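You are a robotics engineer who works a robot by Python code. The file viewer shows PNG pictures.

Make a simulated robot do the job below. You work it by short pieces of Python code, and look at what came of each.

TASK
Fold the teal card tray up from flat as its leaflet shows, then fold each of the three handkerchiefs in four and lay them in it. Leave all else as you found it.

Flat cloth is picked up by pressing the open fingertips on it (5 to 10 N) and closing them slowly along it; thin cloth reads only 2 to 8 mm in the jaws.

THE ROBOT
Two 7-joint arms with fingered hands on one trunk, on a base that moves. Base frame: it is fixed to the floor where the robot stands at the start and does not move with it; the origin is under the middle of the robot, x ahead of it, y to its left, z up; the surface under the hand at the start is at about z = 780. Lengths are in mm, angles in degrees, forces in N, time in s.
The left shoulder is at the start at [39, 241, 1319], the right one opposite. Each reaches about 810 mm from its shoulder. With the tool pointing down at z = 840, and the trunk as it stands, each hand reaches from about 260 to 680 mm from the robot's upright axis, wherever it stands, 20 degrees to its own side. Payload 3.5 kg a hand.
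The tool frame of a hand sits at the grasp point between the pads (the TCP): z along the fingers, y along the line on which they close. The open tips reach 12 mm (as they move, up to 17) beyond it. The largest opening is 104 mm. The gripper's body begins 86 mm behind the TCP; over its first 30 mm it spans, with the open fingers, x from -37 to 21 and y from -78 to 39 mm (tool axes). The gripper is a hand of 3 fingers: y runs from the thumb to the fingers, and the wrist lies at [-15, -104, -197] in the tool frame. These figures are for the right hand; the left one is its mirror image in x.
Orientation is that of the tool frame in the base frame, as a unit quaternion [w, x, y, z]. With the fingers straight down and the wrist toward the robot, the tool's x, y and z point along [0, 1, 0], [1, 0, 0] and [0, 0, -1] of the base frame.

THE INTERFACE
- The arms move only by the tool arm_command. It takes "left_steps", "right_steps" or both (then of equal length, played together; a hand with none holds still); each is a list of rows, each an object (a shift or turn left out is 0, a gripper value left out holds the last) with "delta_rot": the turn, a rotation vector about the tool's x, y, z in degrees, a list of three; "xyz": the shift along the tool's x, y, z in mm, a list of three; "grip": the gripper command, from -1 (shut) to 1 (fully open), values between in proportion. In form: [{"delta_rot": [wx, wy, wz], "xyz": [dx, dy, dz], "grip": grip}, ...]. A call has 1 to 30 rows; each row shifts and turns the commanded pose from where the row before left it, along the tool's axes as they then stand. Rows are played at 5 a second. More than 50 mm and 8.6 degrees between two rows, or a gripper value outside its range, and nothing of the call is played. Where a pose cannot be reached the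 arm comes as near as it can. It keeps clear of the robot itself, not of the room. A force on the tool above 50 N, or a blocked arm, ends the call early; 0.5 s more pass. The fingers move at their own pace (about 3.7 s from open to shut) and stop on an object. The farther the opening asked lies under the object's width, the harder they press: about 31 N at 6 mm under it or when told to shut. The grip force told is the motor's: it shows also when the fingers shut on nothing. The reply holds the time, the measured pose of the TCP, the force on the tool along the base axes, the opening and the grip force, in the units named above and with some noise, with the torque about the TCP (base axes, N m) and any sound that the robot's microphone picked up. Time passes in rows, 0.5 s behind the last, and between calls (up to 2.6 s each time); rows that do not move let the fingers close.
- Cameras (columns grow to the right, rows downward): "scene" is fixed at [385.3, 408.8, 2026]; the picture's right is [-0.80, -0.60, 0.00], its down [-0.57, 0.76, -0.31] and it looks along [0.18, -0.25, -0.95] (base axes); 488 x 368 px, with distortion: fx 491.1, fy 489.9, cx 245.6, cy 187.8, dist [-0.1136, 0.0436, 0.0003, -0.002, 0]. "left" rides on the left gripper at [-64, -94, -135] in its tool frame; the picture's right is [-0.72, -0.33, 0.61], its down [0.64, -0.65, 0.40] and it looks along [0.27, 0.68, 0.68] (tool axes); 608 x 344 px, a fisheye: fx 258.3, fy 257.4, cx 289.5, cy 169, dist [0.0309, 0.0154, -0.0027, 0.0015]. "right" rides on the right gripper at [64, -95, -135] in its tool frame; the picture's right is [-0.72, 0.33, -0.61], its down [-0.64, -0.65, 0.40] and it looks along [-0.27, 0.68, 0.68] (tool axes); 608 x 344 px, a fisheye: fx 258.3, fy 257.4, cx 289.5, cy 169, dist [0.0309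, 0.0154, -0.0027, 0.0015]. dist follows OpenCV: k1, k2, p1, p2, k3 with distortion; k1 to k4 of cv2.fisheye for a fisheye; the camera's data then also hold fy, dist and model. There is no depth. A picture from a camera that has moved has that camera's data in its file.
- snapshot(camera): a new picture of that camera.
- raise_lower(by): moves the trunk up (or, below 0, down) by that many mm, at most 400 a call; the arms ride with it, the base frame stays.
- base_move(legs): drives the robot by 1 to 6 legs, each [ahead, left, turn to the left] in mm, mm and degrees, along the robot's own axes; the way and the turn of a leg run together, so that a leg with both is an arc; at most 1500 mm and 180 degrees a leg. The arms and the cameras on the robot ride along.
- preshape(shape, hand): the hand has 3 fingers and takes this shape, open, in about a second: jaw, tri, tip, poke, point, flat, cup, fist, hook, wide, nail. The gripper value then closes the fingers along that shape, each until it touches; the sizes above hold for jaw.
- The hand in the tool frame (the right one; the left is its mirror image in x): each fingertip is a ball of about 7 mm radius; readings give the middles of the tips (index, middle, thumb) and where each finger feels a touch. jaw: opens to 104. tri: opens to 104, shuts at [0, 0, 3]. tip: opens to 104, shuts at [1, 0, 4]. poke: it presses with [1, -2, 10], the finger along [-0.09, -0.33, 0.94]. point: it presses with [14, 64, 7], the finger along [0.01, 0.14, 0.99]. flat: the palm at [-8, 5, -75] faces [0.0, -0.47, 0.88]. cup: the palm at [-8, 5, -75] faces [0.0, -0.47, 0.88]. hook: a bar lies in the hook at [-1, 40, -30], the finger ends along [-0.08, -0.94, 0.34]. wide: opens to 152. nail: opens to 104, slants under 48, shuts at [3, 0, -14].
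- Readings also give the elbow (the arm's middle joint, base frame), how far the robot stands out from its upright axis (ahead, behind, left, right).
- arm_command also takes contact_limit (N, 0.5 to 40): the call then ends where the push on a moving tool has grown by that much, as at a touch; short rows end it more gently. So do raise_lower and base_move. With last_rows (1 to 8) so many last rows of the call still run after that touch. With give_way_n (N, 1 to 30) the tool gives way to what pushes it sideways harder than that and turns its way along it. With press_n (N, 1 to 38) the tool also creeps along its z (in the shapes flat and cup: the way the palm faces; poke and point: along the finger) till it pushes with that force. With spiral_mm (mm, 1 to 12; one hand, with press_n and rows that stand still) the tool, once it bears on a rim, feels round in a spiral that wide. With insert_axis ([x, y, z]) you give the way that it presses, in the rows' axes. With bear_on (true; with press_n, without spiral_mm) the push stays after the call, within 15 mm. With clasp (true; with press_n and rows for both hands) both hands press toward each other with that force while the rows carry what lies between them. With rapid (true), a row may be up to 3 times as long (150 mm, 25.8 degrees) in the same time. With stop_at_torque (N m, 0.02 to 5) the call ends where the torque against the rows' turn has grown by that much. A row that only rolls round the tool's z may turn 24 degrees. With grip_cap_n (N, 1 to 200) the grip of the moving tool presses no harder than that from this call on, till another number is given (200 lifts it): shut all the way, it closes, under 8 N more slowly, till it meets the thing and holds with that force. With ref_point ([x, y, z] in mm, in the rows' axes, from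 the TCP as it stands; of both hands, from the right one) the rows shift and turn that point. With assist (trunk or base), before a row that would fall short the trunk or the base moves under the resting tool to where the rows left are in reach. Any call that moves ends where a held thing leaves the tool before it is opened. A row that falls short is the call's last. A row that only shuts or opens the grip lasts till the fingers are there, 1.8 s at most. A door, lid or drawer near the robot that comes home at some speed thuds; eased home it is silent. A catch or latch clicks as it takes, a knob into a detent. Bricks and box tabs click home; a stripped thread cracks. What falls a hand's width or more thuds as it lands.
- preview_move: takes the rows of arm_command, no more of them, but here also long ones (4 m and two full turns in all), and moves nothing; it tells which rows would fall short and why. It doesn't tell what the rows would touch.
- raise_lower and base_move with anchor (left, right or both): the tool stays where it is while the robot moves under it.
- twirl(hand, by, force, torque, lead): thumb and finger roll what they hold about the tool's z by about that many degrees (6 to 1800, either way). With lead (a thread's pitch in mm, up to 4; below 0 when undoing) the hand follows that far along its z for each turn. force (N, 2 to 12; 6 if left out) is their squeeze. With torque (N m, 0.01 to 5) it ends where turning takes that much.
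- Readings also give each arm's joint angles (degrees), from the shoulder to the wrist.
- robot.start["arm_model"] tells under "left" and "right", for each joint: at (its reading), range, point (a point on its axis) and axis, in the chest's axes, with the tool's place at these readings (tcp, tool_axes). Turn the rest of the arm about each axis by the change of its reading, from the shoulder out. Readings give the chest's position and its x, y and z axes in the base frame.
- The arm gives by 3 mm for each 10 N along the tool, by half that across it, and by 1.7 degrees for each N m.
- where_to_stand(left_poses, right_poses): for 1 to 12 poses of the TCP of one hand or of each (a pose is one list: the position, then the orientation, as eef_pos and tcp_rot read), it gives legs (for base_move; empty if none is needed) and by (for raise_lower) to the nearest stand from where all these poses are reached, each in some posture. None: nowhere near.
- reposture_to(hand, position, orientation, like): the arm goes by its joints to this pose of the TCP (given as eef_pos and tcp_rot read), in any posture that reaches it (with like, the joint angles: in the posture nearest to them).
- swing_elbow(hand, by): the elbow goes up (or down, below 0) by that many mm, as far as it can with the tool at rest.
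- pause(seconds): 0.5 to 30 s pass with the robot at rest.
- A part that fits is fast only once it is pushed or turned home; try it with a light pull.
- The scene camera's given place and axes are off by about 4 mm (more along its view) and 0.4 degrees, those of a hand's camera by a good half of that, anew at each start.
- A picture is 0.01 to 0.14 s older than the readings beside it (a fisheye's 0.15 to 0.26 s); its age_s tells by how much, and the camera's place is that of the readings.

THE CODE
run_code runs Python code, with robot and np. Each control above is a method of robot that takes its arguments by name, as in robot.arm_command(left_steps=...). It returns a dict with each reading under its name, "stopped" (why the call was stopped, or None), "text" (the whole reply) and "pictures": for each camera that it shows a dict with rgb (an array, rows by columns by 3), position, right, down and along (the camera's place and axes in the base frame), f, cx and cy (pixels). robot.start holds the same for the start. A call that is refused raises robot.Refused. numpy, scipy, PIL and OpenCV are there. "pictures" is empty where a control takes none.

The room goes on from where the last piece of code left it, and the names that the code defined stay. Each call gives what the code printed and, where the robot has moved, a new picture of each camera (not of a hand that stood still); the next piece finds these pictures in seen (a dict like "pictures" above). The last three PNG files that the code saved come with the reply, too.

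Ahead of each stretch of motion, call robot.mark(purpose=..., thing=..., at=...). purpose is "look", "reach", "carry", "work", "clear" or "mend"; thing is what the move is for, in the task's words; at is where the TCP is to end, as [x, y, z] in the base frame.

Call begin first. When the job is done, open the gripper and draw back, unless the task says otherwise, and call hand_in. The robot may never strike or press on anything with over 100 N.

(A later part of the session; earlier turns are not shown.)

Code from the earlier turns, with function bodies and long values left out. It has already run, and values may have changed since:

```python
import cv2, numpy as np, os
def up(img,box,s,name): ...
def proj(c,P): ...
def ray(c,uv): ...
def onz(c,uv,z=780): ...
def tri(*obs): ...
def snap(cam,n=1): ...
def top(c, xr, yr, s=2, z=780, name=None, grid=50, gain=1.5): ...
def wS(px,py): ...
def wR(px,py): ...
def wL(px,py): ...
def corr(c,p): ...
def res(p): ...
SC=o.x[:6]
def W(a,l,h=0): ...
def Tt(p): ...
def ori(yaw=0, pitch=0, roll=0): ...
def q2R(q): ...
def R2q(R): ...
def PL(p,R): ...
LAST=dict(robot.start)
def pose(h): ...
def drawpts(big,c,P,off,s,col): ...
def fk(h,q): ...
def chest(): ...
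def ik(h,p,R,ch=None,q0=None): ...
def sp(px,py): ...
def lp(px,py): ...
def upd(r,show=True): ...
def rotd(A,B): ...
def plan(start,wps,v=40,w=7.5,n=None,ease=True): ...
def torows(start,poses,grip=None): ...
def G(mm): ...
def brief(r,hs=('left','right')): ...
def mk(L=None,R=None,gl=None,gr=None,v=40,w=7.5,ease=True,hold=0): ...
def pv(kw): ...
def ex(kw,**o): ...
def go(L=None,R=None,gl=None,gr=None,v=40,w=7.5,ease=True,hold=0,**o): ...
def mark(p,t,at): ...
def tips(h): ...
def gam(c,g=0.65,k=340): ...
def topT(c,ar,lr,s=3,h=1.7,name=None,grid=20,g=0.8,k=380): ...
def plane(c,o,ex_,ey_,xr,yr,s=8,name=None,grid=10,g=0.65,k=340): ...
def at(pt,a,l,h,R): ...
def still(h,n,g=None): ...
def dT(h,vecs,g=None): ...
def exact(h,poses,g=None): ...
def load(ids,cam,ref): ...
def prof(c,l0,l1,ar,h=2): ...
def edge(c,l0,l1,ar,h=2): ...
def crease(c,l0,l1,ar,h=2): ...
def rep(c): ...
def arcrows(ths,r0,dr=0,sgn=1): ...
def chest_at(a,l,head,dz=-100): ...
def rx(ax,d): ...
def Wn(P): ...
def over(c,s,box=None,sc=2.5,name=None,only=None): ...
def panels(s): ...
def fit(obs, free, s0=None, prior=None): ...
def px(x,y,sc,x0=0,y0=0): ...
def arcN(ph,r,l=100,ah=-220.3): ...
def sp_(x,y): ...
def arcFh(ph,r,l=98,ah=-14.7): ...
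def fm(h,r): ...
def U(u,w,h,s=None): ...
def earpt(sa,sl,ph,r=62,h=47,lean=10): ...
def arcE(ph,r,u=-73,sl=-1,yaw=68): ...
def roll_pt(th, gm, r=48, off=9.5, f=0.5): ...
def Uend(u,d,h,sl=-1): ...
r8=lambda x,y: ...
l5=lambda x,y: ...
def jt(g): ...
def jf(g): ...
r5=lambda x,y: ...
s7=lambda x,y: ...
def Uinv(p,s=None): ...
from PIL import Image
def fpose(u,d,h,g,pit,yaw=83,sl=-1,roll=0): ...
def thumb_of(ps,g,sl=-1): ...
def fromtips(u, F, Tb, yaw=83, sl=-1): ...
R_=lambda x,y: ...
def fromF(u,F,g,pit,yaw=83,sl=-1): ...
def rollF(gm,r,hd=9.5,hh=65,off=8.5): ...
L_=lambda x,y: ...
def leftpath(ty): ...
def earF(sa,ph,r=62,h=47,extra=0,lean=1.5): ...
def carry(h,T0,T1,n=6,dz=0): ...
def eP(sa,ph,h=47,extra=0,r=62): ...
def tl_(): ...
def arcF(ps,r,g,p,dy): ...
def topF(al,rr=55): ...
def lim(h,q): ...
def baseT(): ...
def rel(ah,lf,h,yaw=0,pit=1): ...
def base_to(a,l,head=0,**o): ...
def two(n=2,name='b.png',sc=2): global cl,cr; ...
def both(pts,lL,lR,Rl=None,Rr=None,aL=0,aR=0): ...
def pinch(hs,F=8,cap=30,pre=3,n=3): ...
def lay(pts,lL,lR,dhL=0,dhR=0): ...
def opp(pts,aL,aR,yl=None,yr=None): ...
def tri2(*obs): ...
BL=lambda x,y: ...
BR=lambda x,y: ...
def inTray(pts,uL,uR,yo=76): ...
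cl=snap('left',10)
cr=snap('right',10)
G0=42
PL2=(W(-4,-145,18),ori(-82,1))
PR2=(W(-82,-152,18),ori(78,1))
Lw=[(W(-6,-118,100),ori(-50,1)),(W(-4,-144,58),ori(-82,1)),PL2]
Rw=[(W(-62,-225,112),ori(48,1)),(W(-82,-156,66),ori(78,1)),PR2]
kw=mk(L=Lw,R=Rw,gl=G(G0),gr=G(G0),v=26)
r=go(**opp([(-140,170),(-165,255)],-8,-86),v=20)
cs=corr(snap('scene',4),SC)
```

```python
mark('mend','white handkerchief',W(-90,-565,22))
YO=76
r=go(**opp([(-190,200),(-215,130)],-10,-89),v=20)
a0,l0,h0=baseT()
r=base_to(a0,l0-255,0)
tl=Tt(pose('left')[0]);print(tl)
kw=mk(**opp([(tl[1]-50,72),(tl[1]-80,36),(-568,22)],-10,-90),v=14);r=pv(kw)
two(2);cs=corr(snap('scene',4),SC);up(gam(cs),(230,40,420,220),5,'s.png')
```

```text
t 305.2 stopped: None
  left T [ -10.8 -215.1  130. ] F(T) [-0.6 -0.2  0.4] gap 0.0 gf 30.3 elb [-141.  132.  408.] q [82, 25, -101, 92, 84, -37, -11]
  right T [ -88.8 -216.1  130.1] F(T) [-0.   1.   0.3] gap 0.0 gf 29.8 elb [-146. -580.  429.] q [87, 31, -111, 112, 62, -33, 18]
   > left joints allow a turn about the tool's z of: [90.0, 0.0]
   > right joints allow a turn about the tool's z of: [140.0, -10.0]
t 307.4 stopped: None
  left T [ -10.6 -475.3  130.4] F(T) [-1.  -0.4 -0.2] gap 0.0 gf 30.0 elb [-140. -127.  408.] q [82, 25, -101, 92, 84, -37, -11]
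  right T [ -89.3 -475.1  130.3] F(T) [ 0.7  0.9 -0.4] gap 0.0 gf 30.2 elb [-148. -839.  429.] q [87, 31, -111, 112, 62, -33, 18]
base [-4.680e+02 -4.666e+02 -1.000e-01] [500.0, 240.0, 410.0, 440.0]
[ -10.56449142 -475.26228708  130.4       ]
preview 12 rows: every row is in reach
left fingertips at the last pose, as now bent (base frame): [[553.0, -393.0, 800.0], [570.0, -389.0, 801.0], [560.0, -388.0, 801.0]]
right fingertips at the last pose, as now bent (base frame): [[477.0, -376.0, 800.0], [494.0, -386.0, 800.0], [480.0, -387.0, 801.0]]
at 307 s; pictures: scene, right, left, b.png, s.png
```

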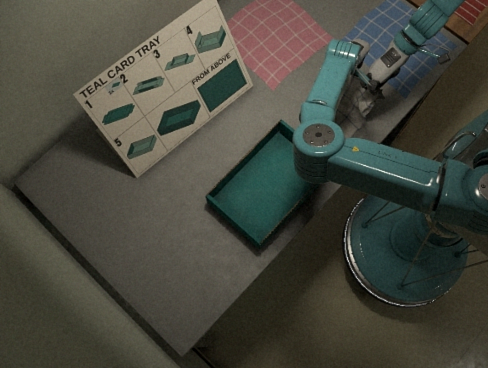

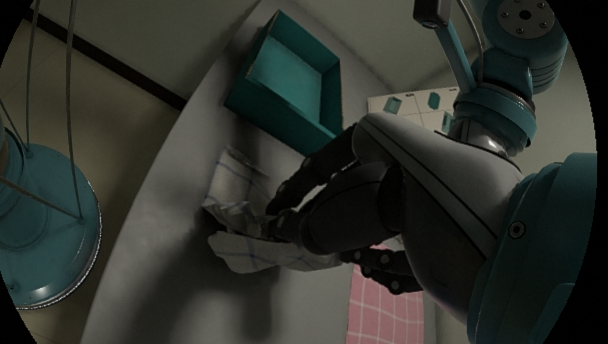

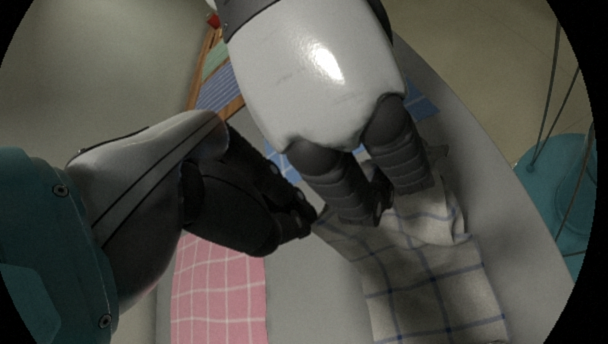

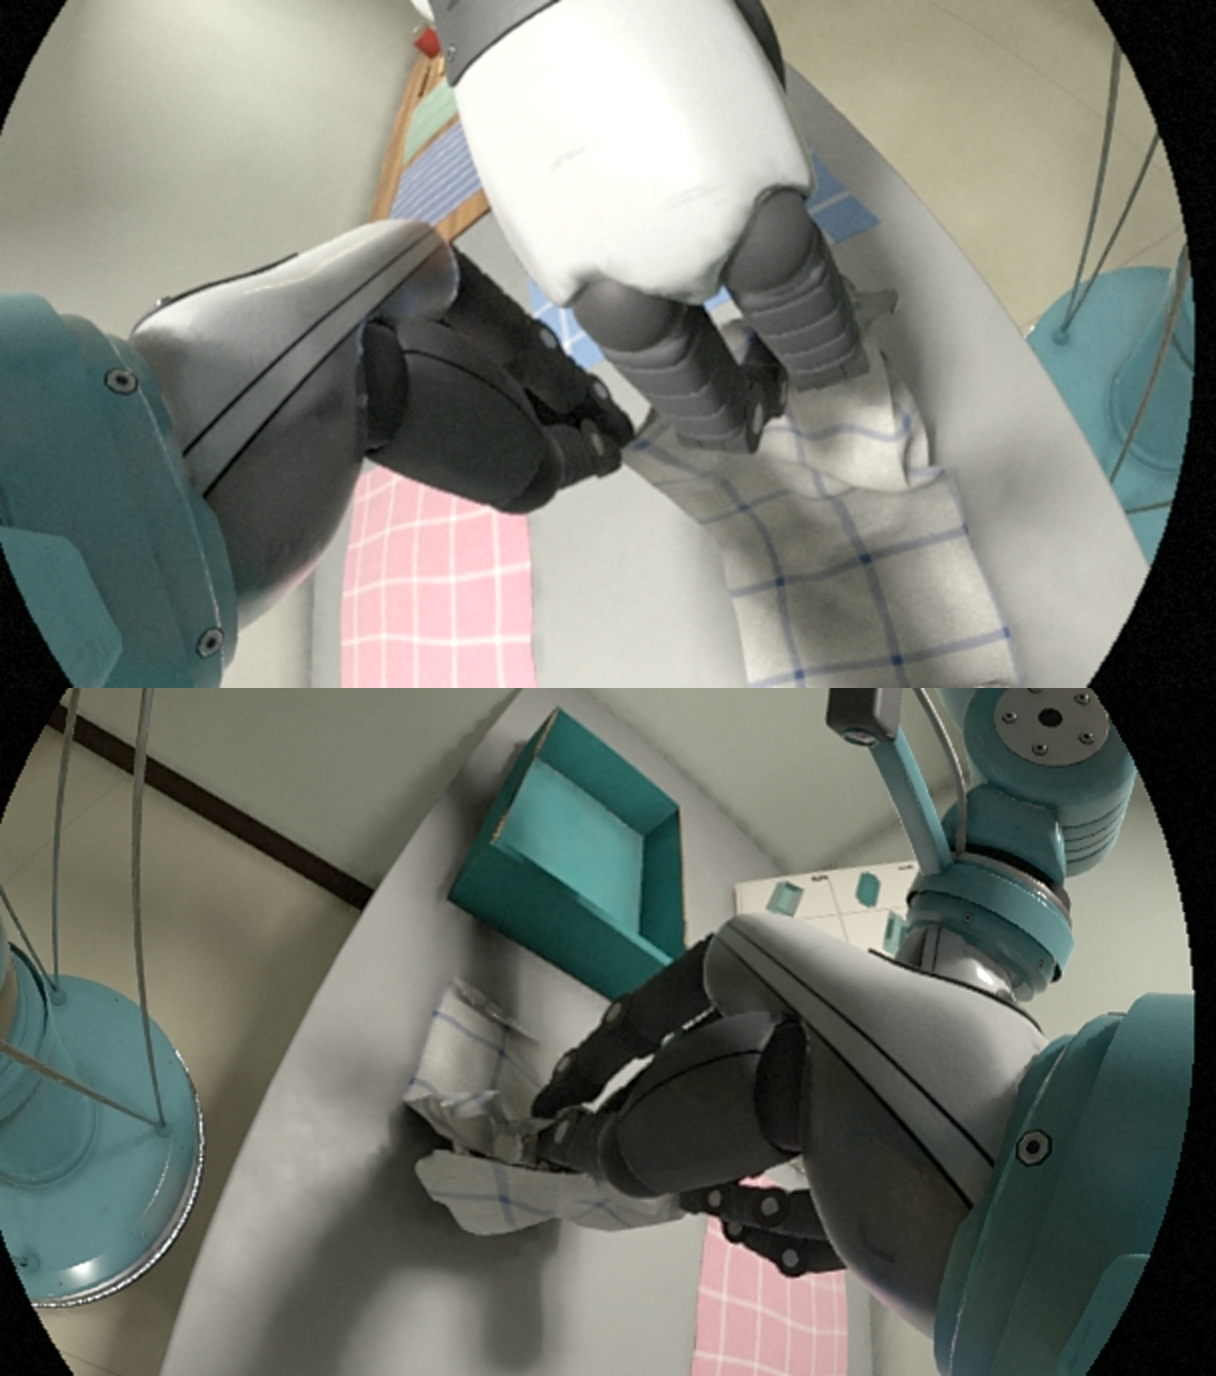

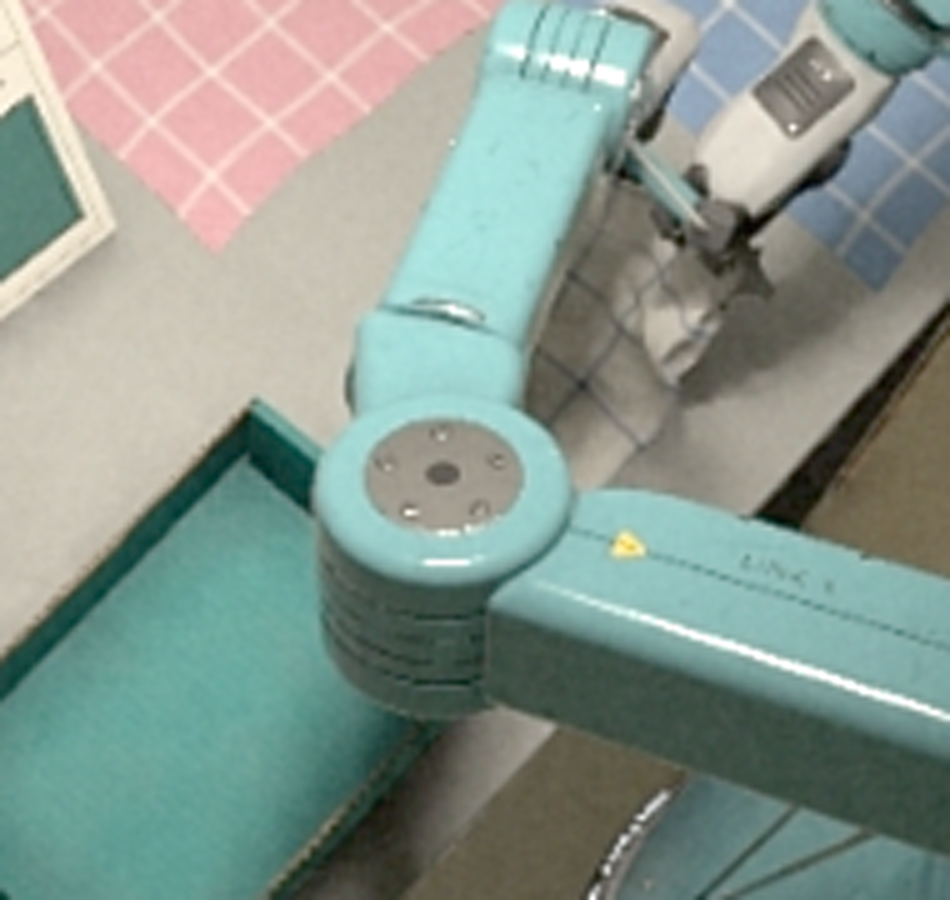

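```python
r=ex(kw)
two(3);cs=corr(snap('scene',6),SC);topT(cs,(-160,70),(-620,-270),3,4,'s.png',50,0.8,330)
Image.fromarray(np.hstack([topT(c,(-160,70),(-620,-290),2,4,None,50,0.7,380) for c in(cl,cr)])).save('t.png')
```

```text
t 310.4 stopped: None
  left T [ -10.  -568.3   22.5] F(T) [-1.3 -0.3  0.5] gap 0.0 gf 30.3 elb [-149. -240.  335.] q [68, 3, -101, 62, 82, -30, -18]
  right T [ -89.5 -567.9   22.6] F(T) [0.4 1.  0.8] gap 0.0 gf 30.1 elb [-179. -878.  396.] q [80, 38, -123, 102, 66, -15, -1]
   > left joints allow a turn about the tool's z of: [0.0, 0.0]
   > right joints allow a turn about the tool's z of: [140.0, 0.0]
at 310 s; pictures: scene, right, left, b.png, s.png, t.png
```

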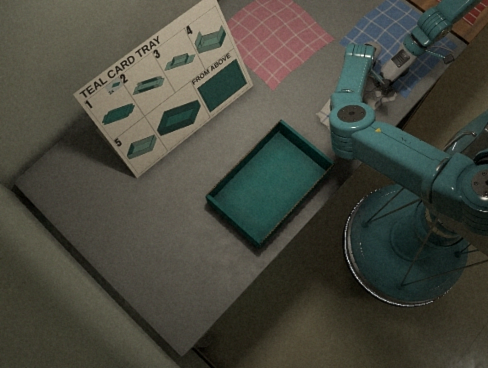

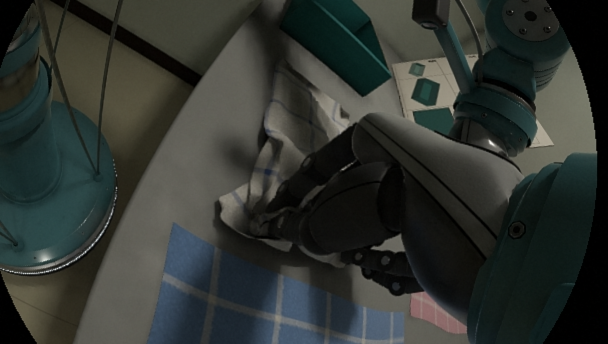

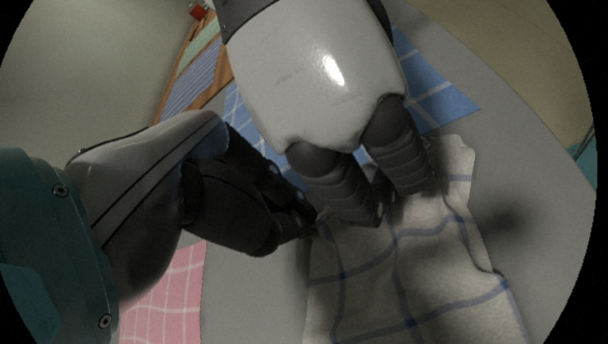

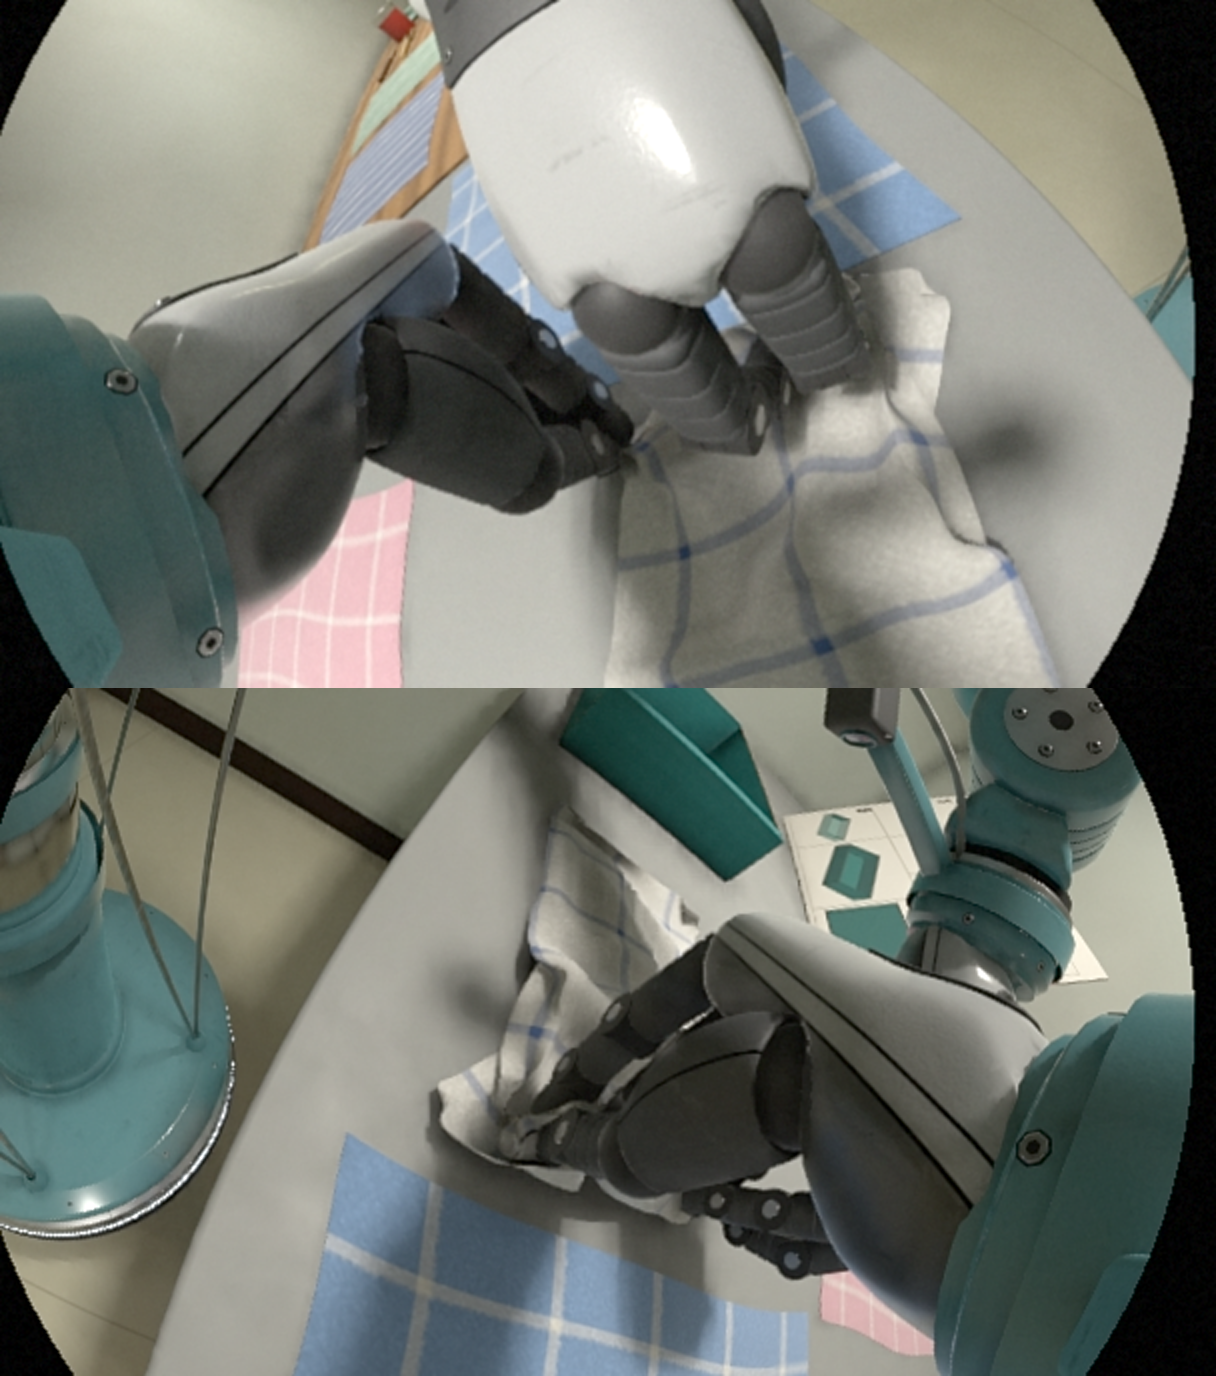

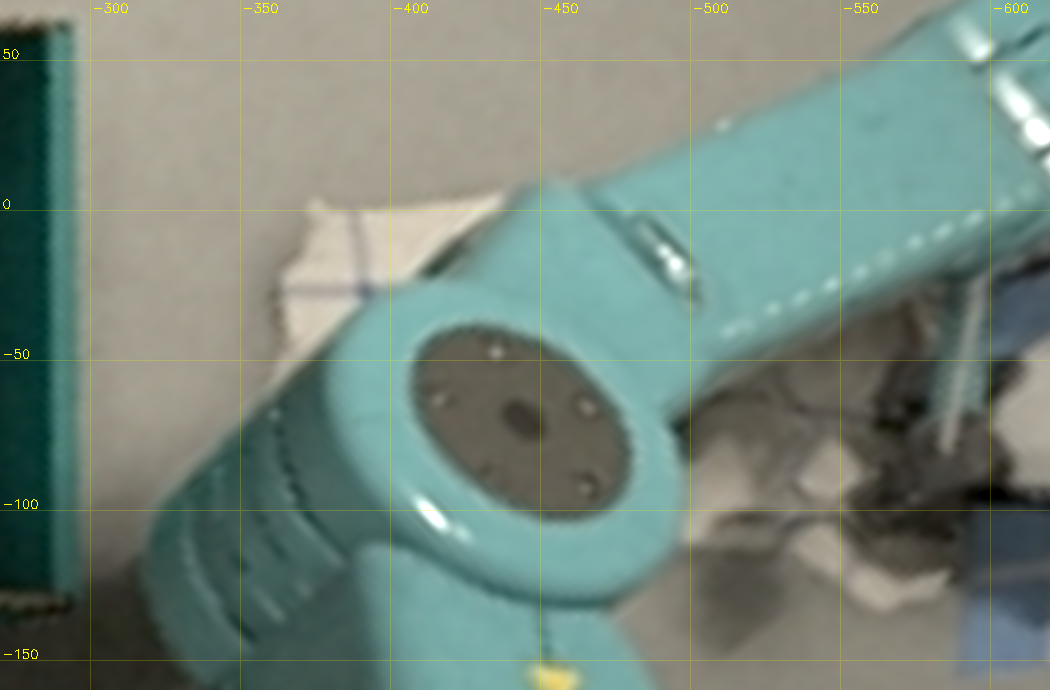

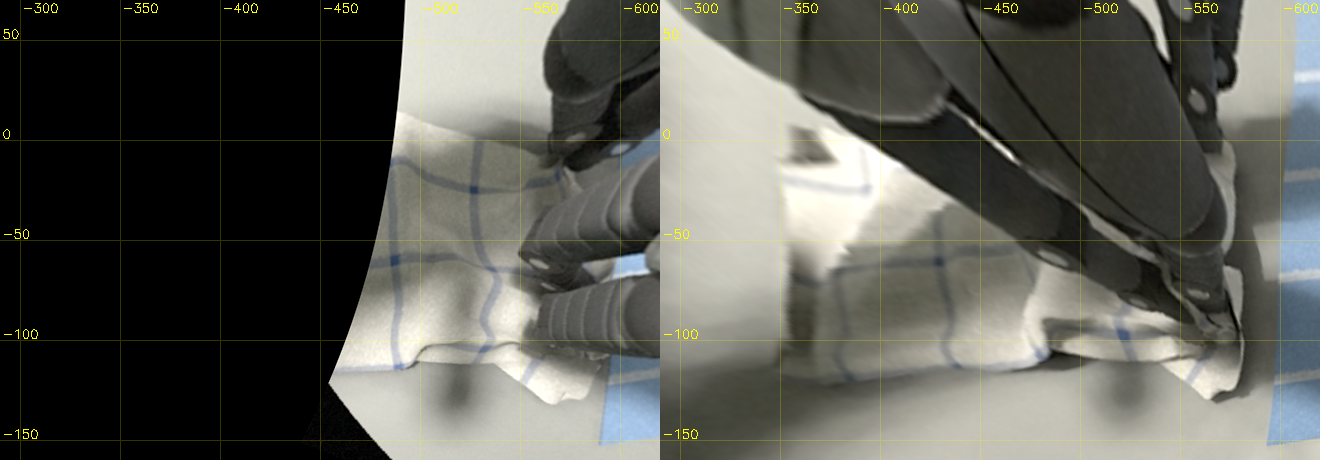

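```python
cr=snap('right',12);cl=snap('left',8);cs=corr(snap('scene',10),SC)
up(gam(cr,0.65,380),(200,40,380,290),5,'r.png');up(gam(cs),(305,60,410,140),10,'s.png')
```

```text
at 310 s; pictures: r.png, s.png
```

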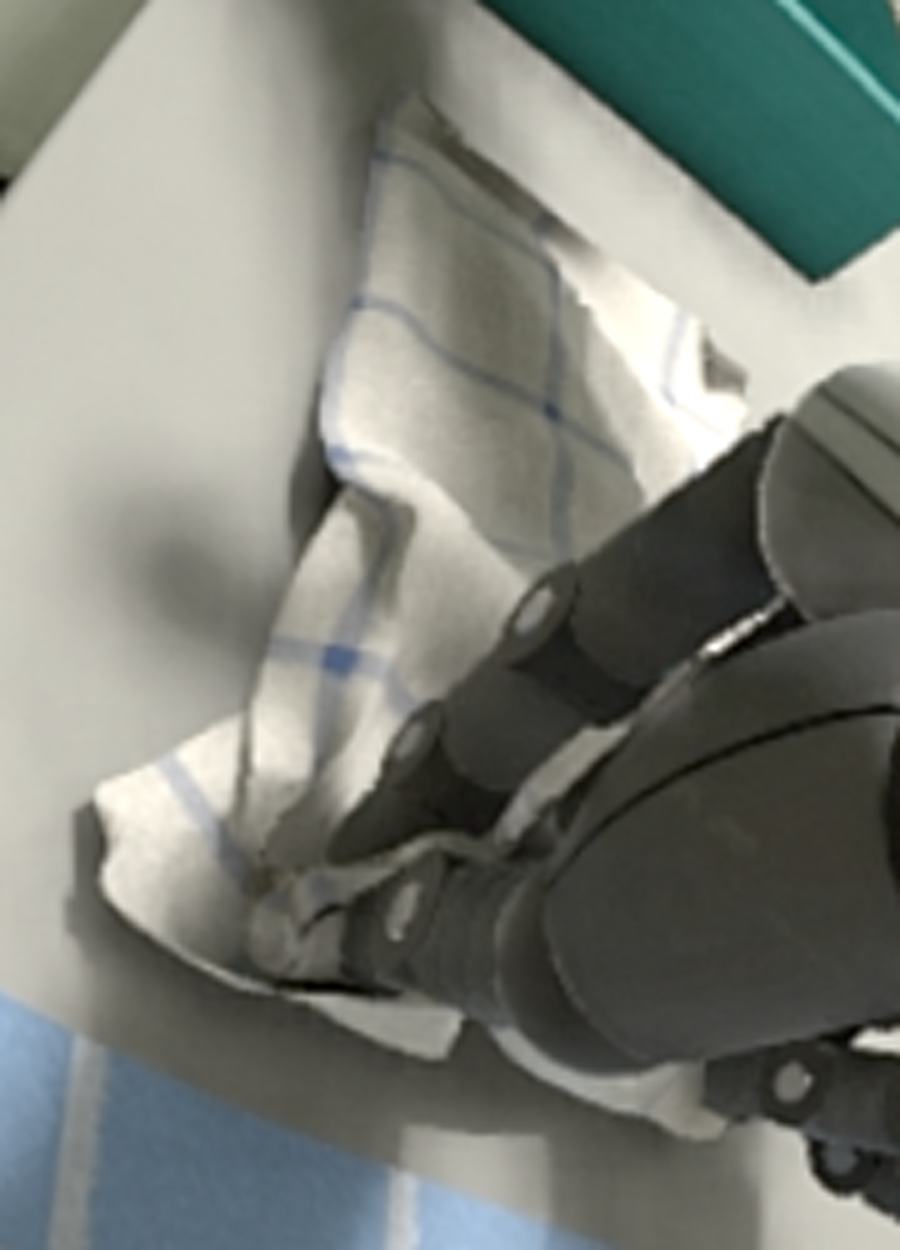

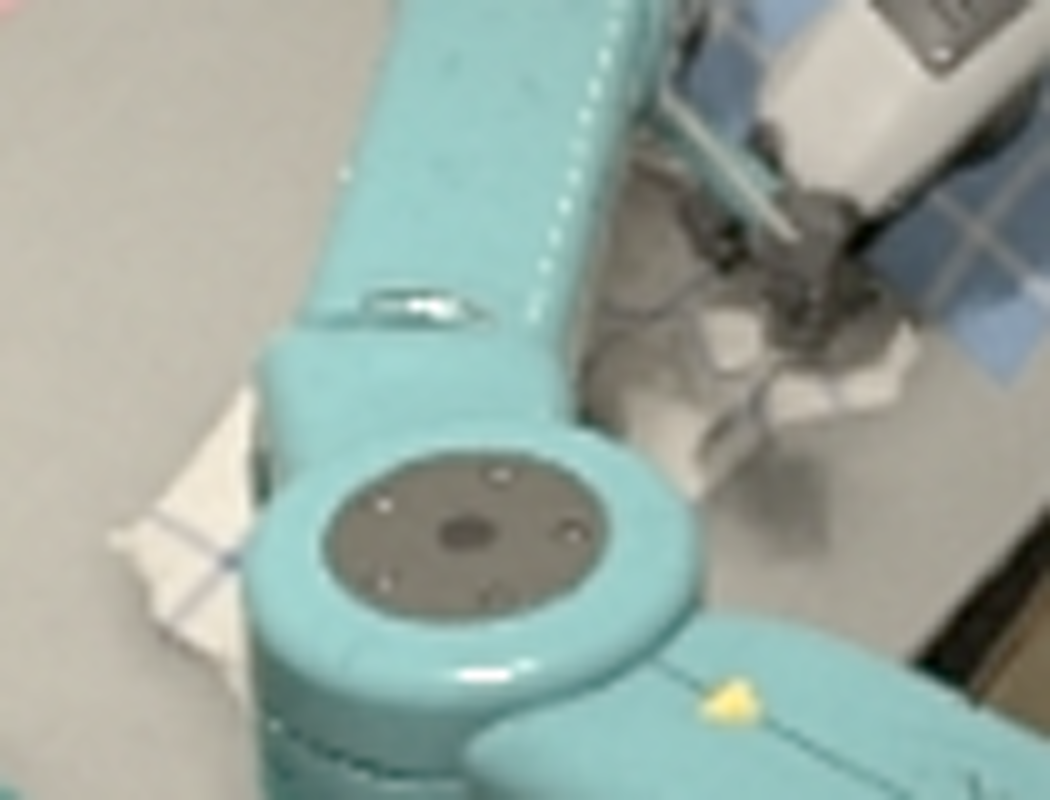

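```python
mark('mend','white handkerchief',W(-25,-555,95))
r=ex({h+'_steps':[dict(xyz=[0,0,0],grip=G(36))] for h in('left','right')})
Lw=[(W(-10,-569,50),ori(-76,1)),(W(-12,-545,90),ori(-68,1)),(W(-20,-450,105),ori(-38,1)),(W(-25,-385,95),ori(-12,1))]
Rw=[(W(-90,-569,50),ori(76,1)),(W(-90,-575,90),ori(70,1)),(W(-62,-580,105),ori(40,1)),(W(-25,-560,95),ori(12,1))]
kw=mk(L=Lw,R=Rw,gl=G(46),gr=G(46),v=28);r=pv(kw);r=ex(kw)
two(4);cs=corr(snap('scene',6),SC)
Image.fromarray(np.hstack([topT(c,(-160,70),(-620,-320),2.2,3,None,50,0.8,340) for c in(cl,cr)])).save('t.png')
```

```text
t 312.4 stopped: None
  left T [ -10.3 -567.4   22.8] F(T) [-0.2 -0.3  0.2] gap 36.6 gf 0.0 elb [-148. -240.  338.] q [69, 3, -103, 63, 82, -29, -17]
  right T [ -89.6 -567.9   22.7] F(T) [-0.7  0.7  0.5] gap 36.5 gf 0.1 elb [-179. -878.  396.] q [80, 38, -123, 102, 66, -15, -1]
   > left_mean force: [-0.27, -0.2, 0.14]
   > right_mean force: [-0.35, 0.95, 0.36]
   > left joints allow a turn about the tool's z of: [0.0, 0.0]
   > right joints allow a turn about the tool's z of: [140.0, 0.0]
preview 12 rows: every row is in reach
left fingertips at the last pose, as now bent (base frame): [[587.0, -223.0, 871.0], [593.0, -207.0, 871.0], [541.0, -202.0, 871.0]]
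right fingertips at the last pose, as now bent (base frame): [[570.0, -375.0, 871.0], [571.0, -392.0, 871.0], [519.0, -386.0, 871.0]]
t 315.3 stopped: None
  left T [ -24.2 -384.9   94.4] F(T) [ 0.  -0.4  0.1] gap 45.1 gf 0.0 elb [-191.  -79.  340.] q [64, 35, -92, 114, 21, -72, 78]
  right T [ -25.2 -560.    94.3] F(T) [-0.5  0.6  0.1] gap 45.3 gf 0.2 elb [-195. -864.  340.] q [64, 36, -92, 114, 21, -72, 78]
   > left joints allow a turn about the tool's z of: [50.0, -110.0]
   > right joints allow a turn about the tool's z of: [110.0, -50.0]
at 315 s; pictures: scene, right, left, b.png, t.png
```

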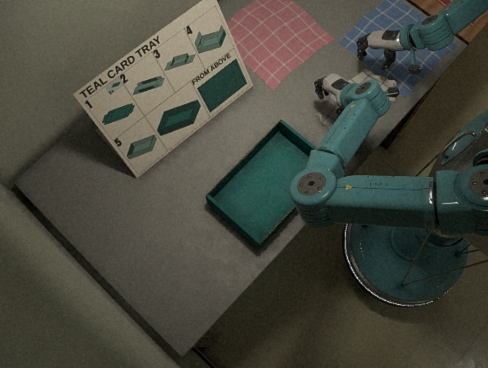

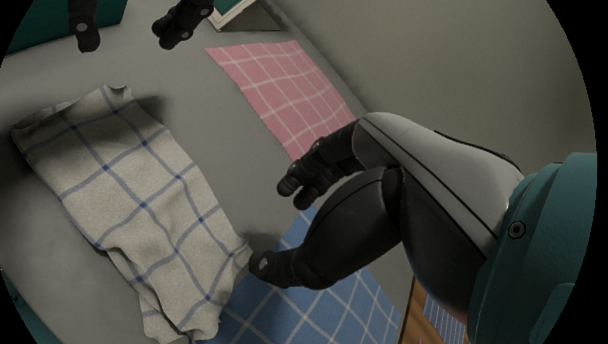

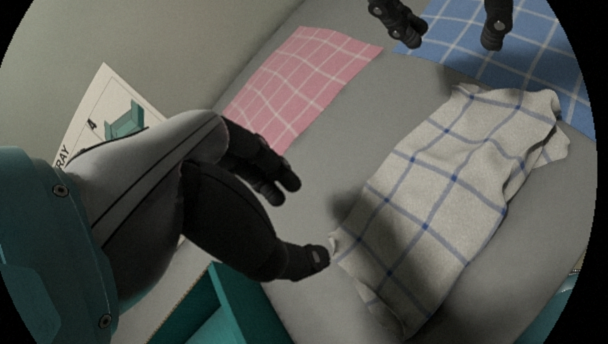

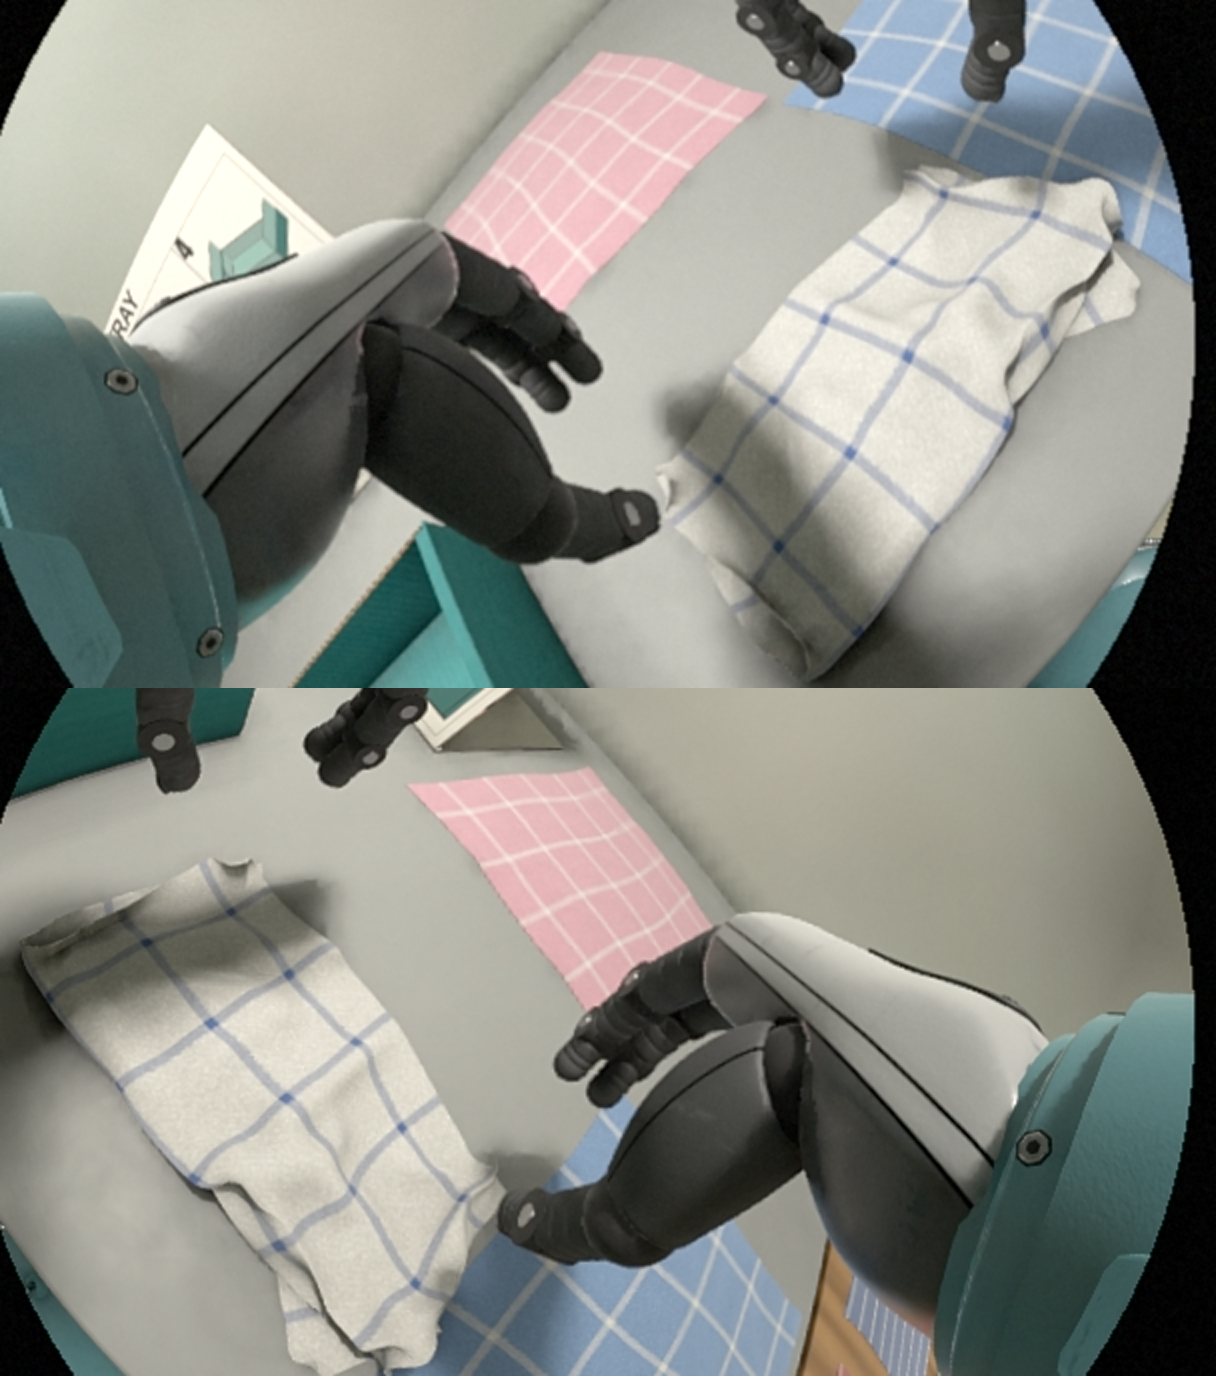

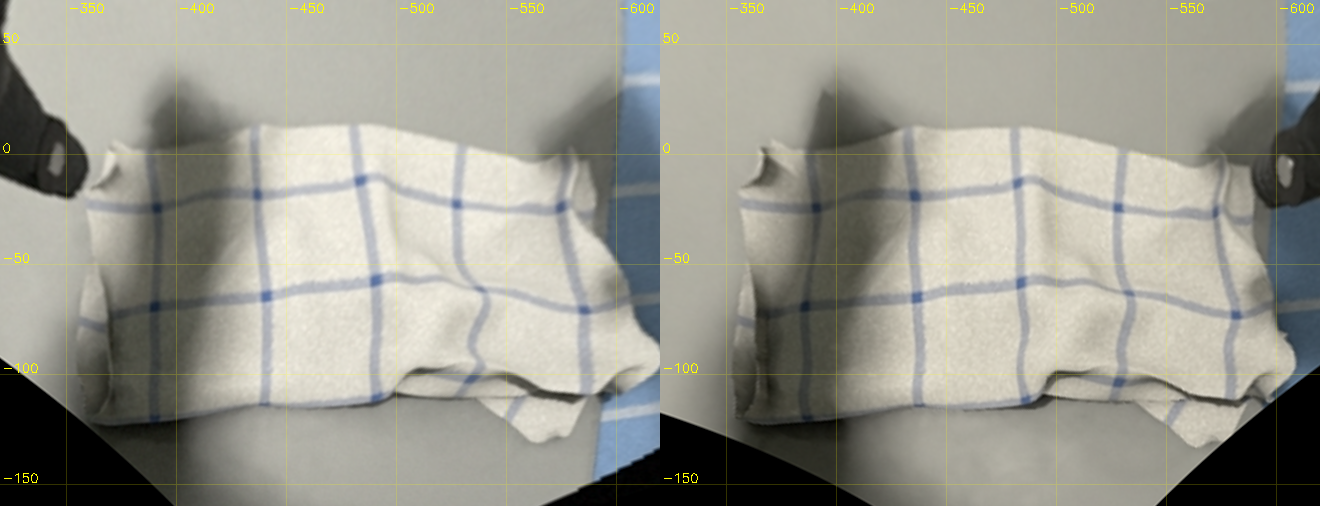

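```python
PLw=(W(-20,-384,15.5),ori(-8,1));PRw=(W(-27,-566,15.5),ori(8,1))
mark('mend','white handkerchief',PRw[0])
r=go(L=[PLw],R=[PRw],v=26)
r=pinch(('left','right'),F=6)
r=go(L=[(W(-21,-384,40),ori(-8,1)),(W(-40,-378,140),ori(-8,1))],R=[(W(-27,-566,40),ori(8,1)),(W(-40,-566,140),ori(8,1))],v=20)
print(LAST['left_fingertips'],LAST['right_fingertips'])
two(2);cs=corr(snap('scene',4),SC);up(gam(cs),(270,30,420,170),6,'s.png')
```

```text
t 316.9 stopped: None
  left T [ -19.9 -383.9   15.4] F(T) [0.1 0.1 0.7] gap 45.1 gf 0.1 elb [-203. -102.  304.] q [56, 30, -95, 100, 12, -65, 83]
  right T [ -27.3 -566.5   15.6] F(T) [-0.6  0.4  0. ] gap 45.3 gf 0.1 elb [-211. -848.  305.] q [56, 33, -95, 103, 11, -65, 84]
   > left joints allow a turn about the tool's z of: [60.0, -150.0]
   > right joints allow a turn about the tool's z of: [150.0, -60.0]
t 320.6 stopped: None
  left T [ -20.3 -384.8   13.5] F(T) [-0.7  0.2  6.4] gap 0.0 gf 30.8 elb [-205. -103.  302.] q [56, 30, -94, 100, 12, -65, 84]
  right T [ -27.1 -565.8   12.5] F(T) [-0.4  1.4  6.1] gap 0.0 gf 29.7 elb [-212. -847.  303.] q [55, 33, -94, 102, 10, -64, 84]
   > left_mean force: [-0.67, 0.03, 5.66]
   > right_mean force: [-1.73, 0.96, 5.45]
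   > left joints allow a turn about the tool's z of: [60.0, -140.0]
   > right joints allow a turn about the tool's z of: [150.0, -70.0]
left [[-5.8, 4.0, 4.1], [11.1, 0.9, 4.1], [-0.1, -9.8, 3.2]]
right [[5.8, 0.6, 2.7], [-10.9, 1.4, 4.0], [-0.1, -10.7, 4.3]]
t 322.7 stopped: None
  left T [ -40.3 -377.8  137.6] F(T) [ 0.1 -2.2 -0.4] gap 0.0 gf 30.5 elb [-191.  -72.  348.] q [65, 36, -88, 122, 24, -82, 81]
  right T [ -40.2 -566.2  137.8] F(T) [-0.7  2.8 -0.6] gap 0.0 gf 29.3 elb [-194. -870.  350.] q [65, 38, -87, 123, 24, -82, 80]
   > left joints allow a turn about the tool's z of: [230.0, -100.0]
   > right joints allow a turn about the tool's z of: [100.0, -230.0]
[[-6.2, 2.5, 3.9], [11.1, 0.9, 4.1], [-0.1, -9.8, 3.2]] [[5.8, 0.6, 2.7], [-10.9, 1.4, 4.0], [0.2, -10.0, 4.0]]
at 323 s; pictures: scene, right, left, b.png, s.png
```

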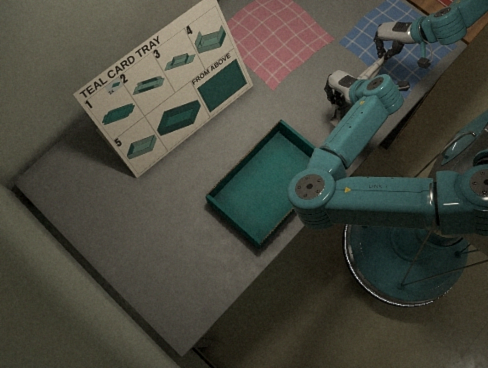

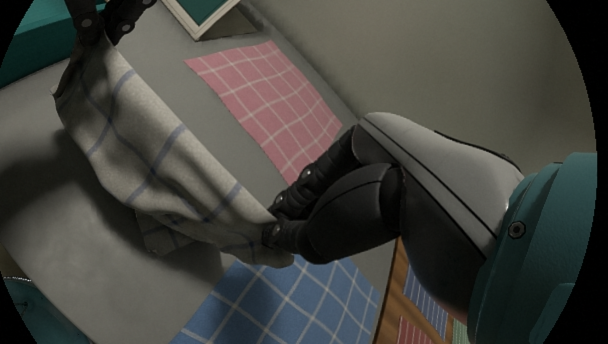

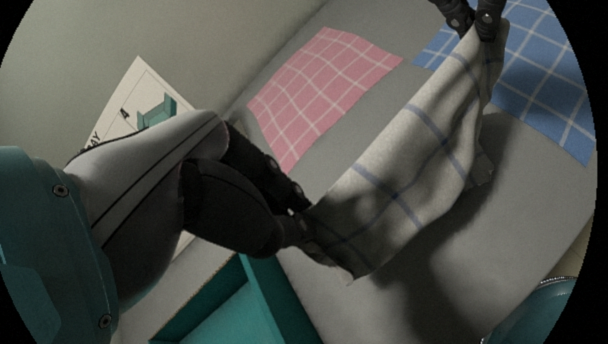

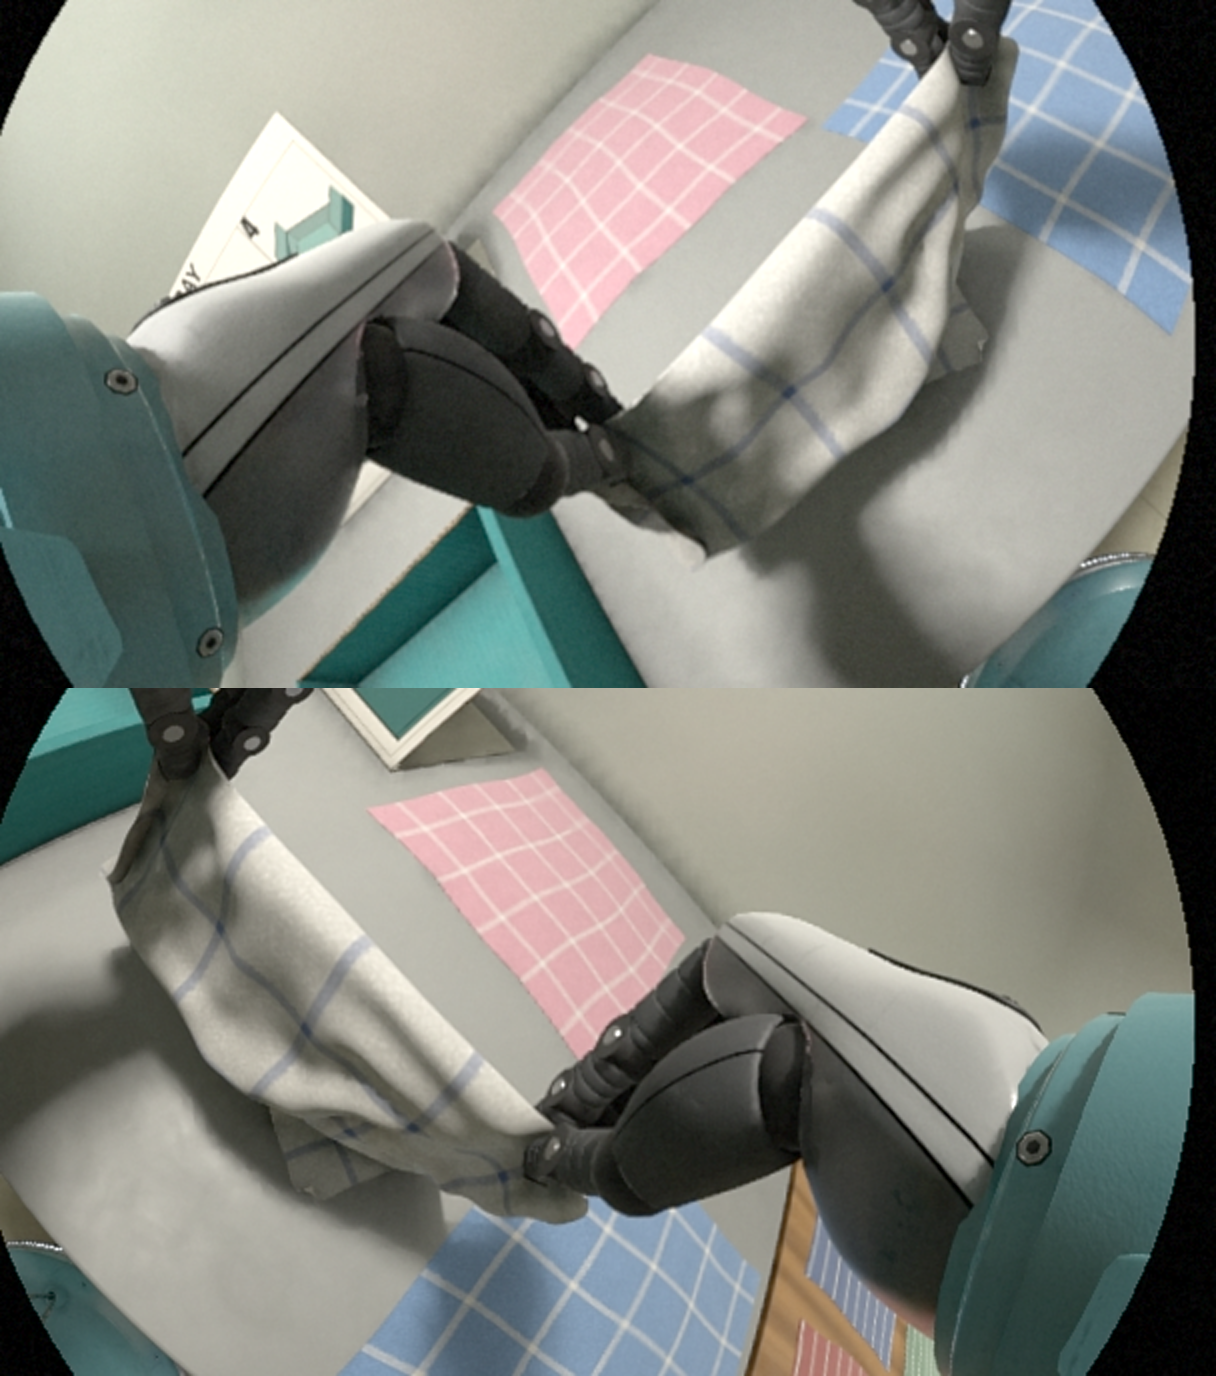

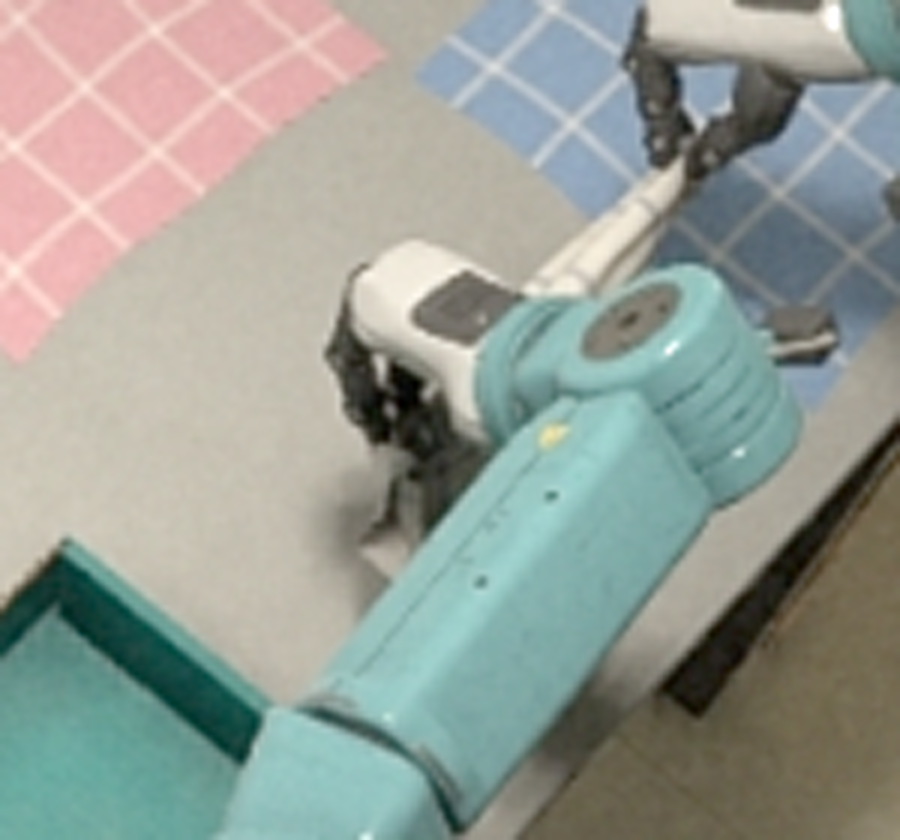

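```python
two(2)
sc=corr(snap('scene',4),SC)
topT(sc,(-260,420),(-950,100),s=1.3,h=1,name='a.png',grid=50)
brief(LAST)
```

```text
t 322.7 stopped: None
  left T [ -40.3 -377.8  137.6] F(T) [ 0.1 -2.2 -0.4] gap 0.0 gf 30.5 elb [-191.  -72.  348.] q [65, 36, -88, 122, 24, -82, 81]
  right T [ -40.2 -566.2  137.8] F(T) [-0.7  2.8 -0.6] gap 0.0 gf 29.3 elb [-194. -870.  350.] q [65, 38, -87, 123, 24, -82, 80]
   > left joints allow a turn about the tool's z of: [230.0, -100.0]
   > right joints allow a turn about the tool's z of: [100.0, -230.0]
at 323 s; pictures: b.png, a.png
```

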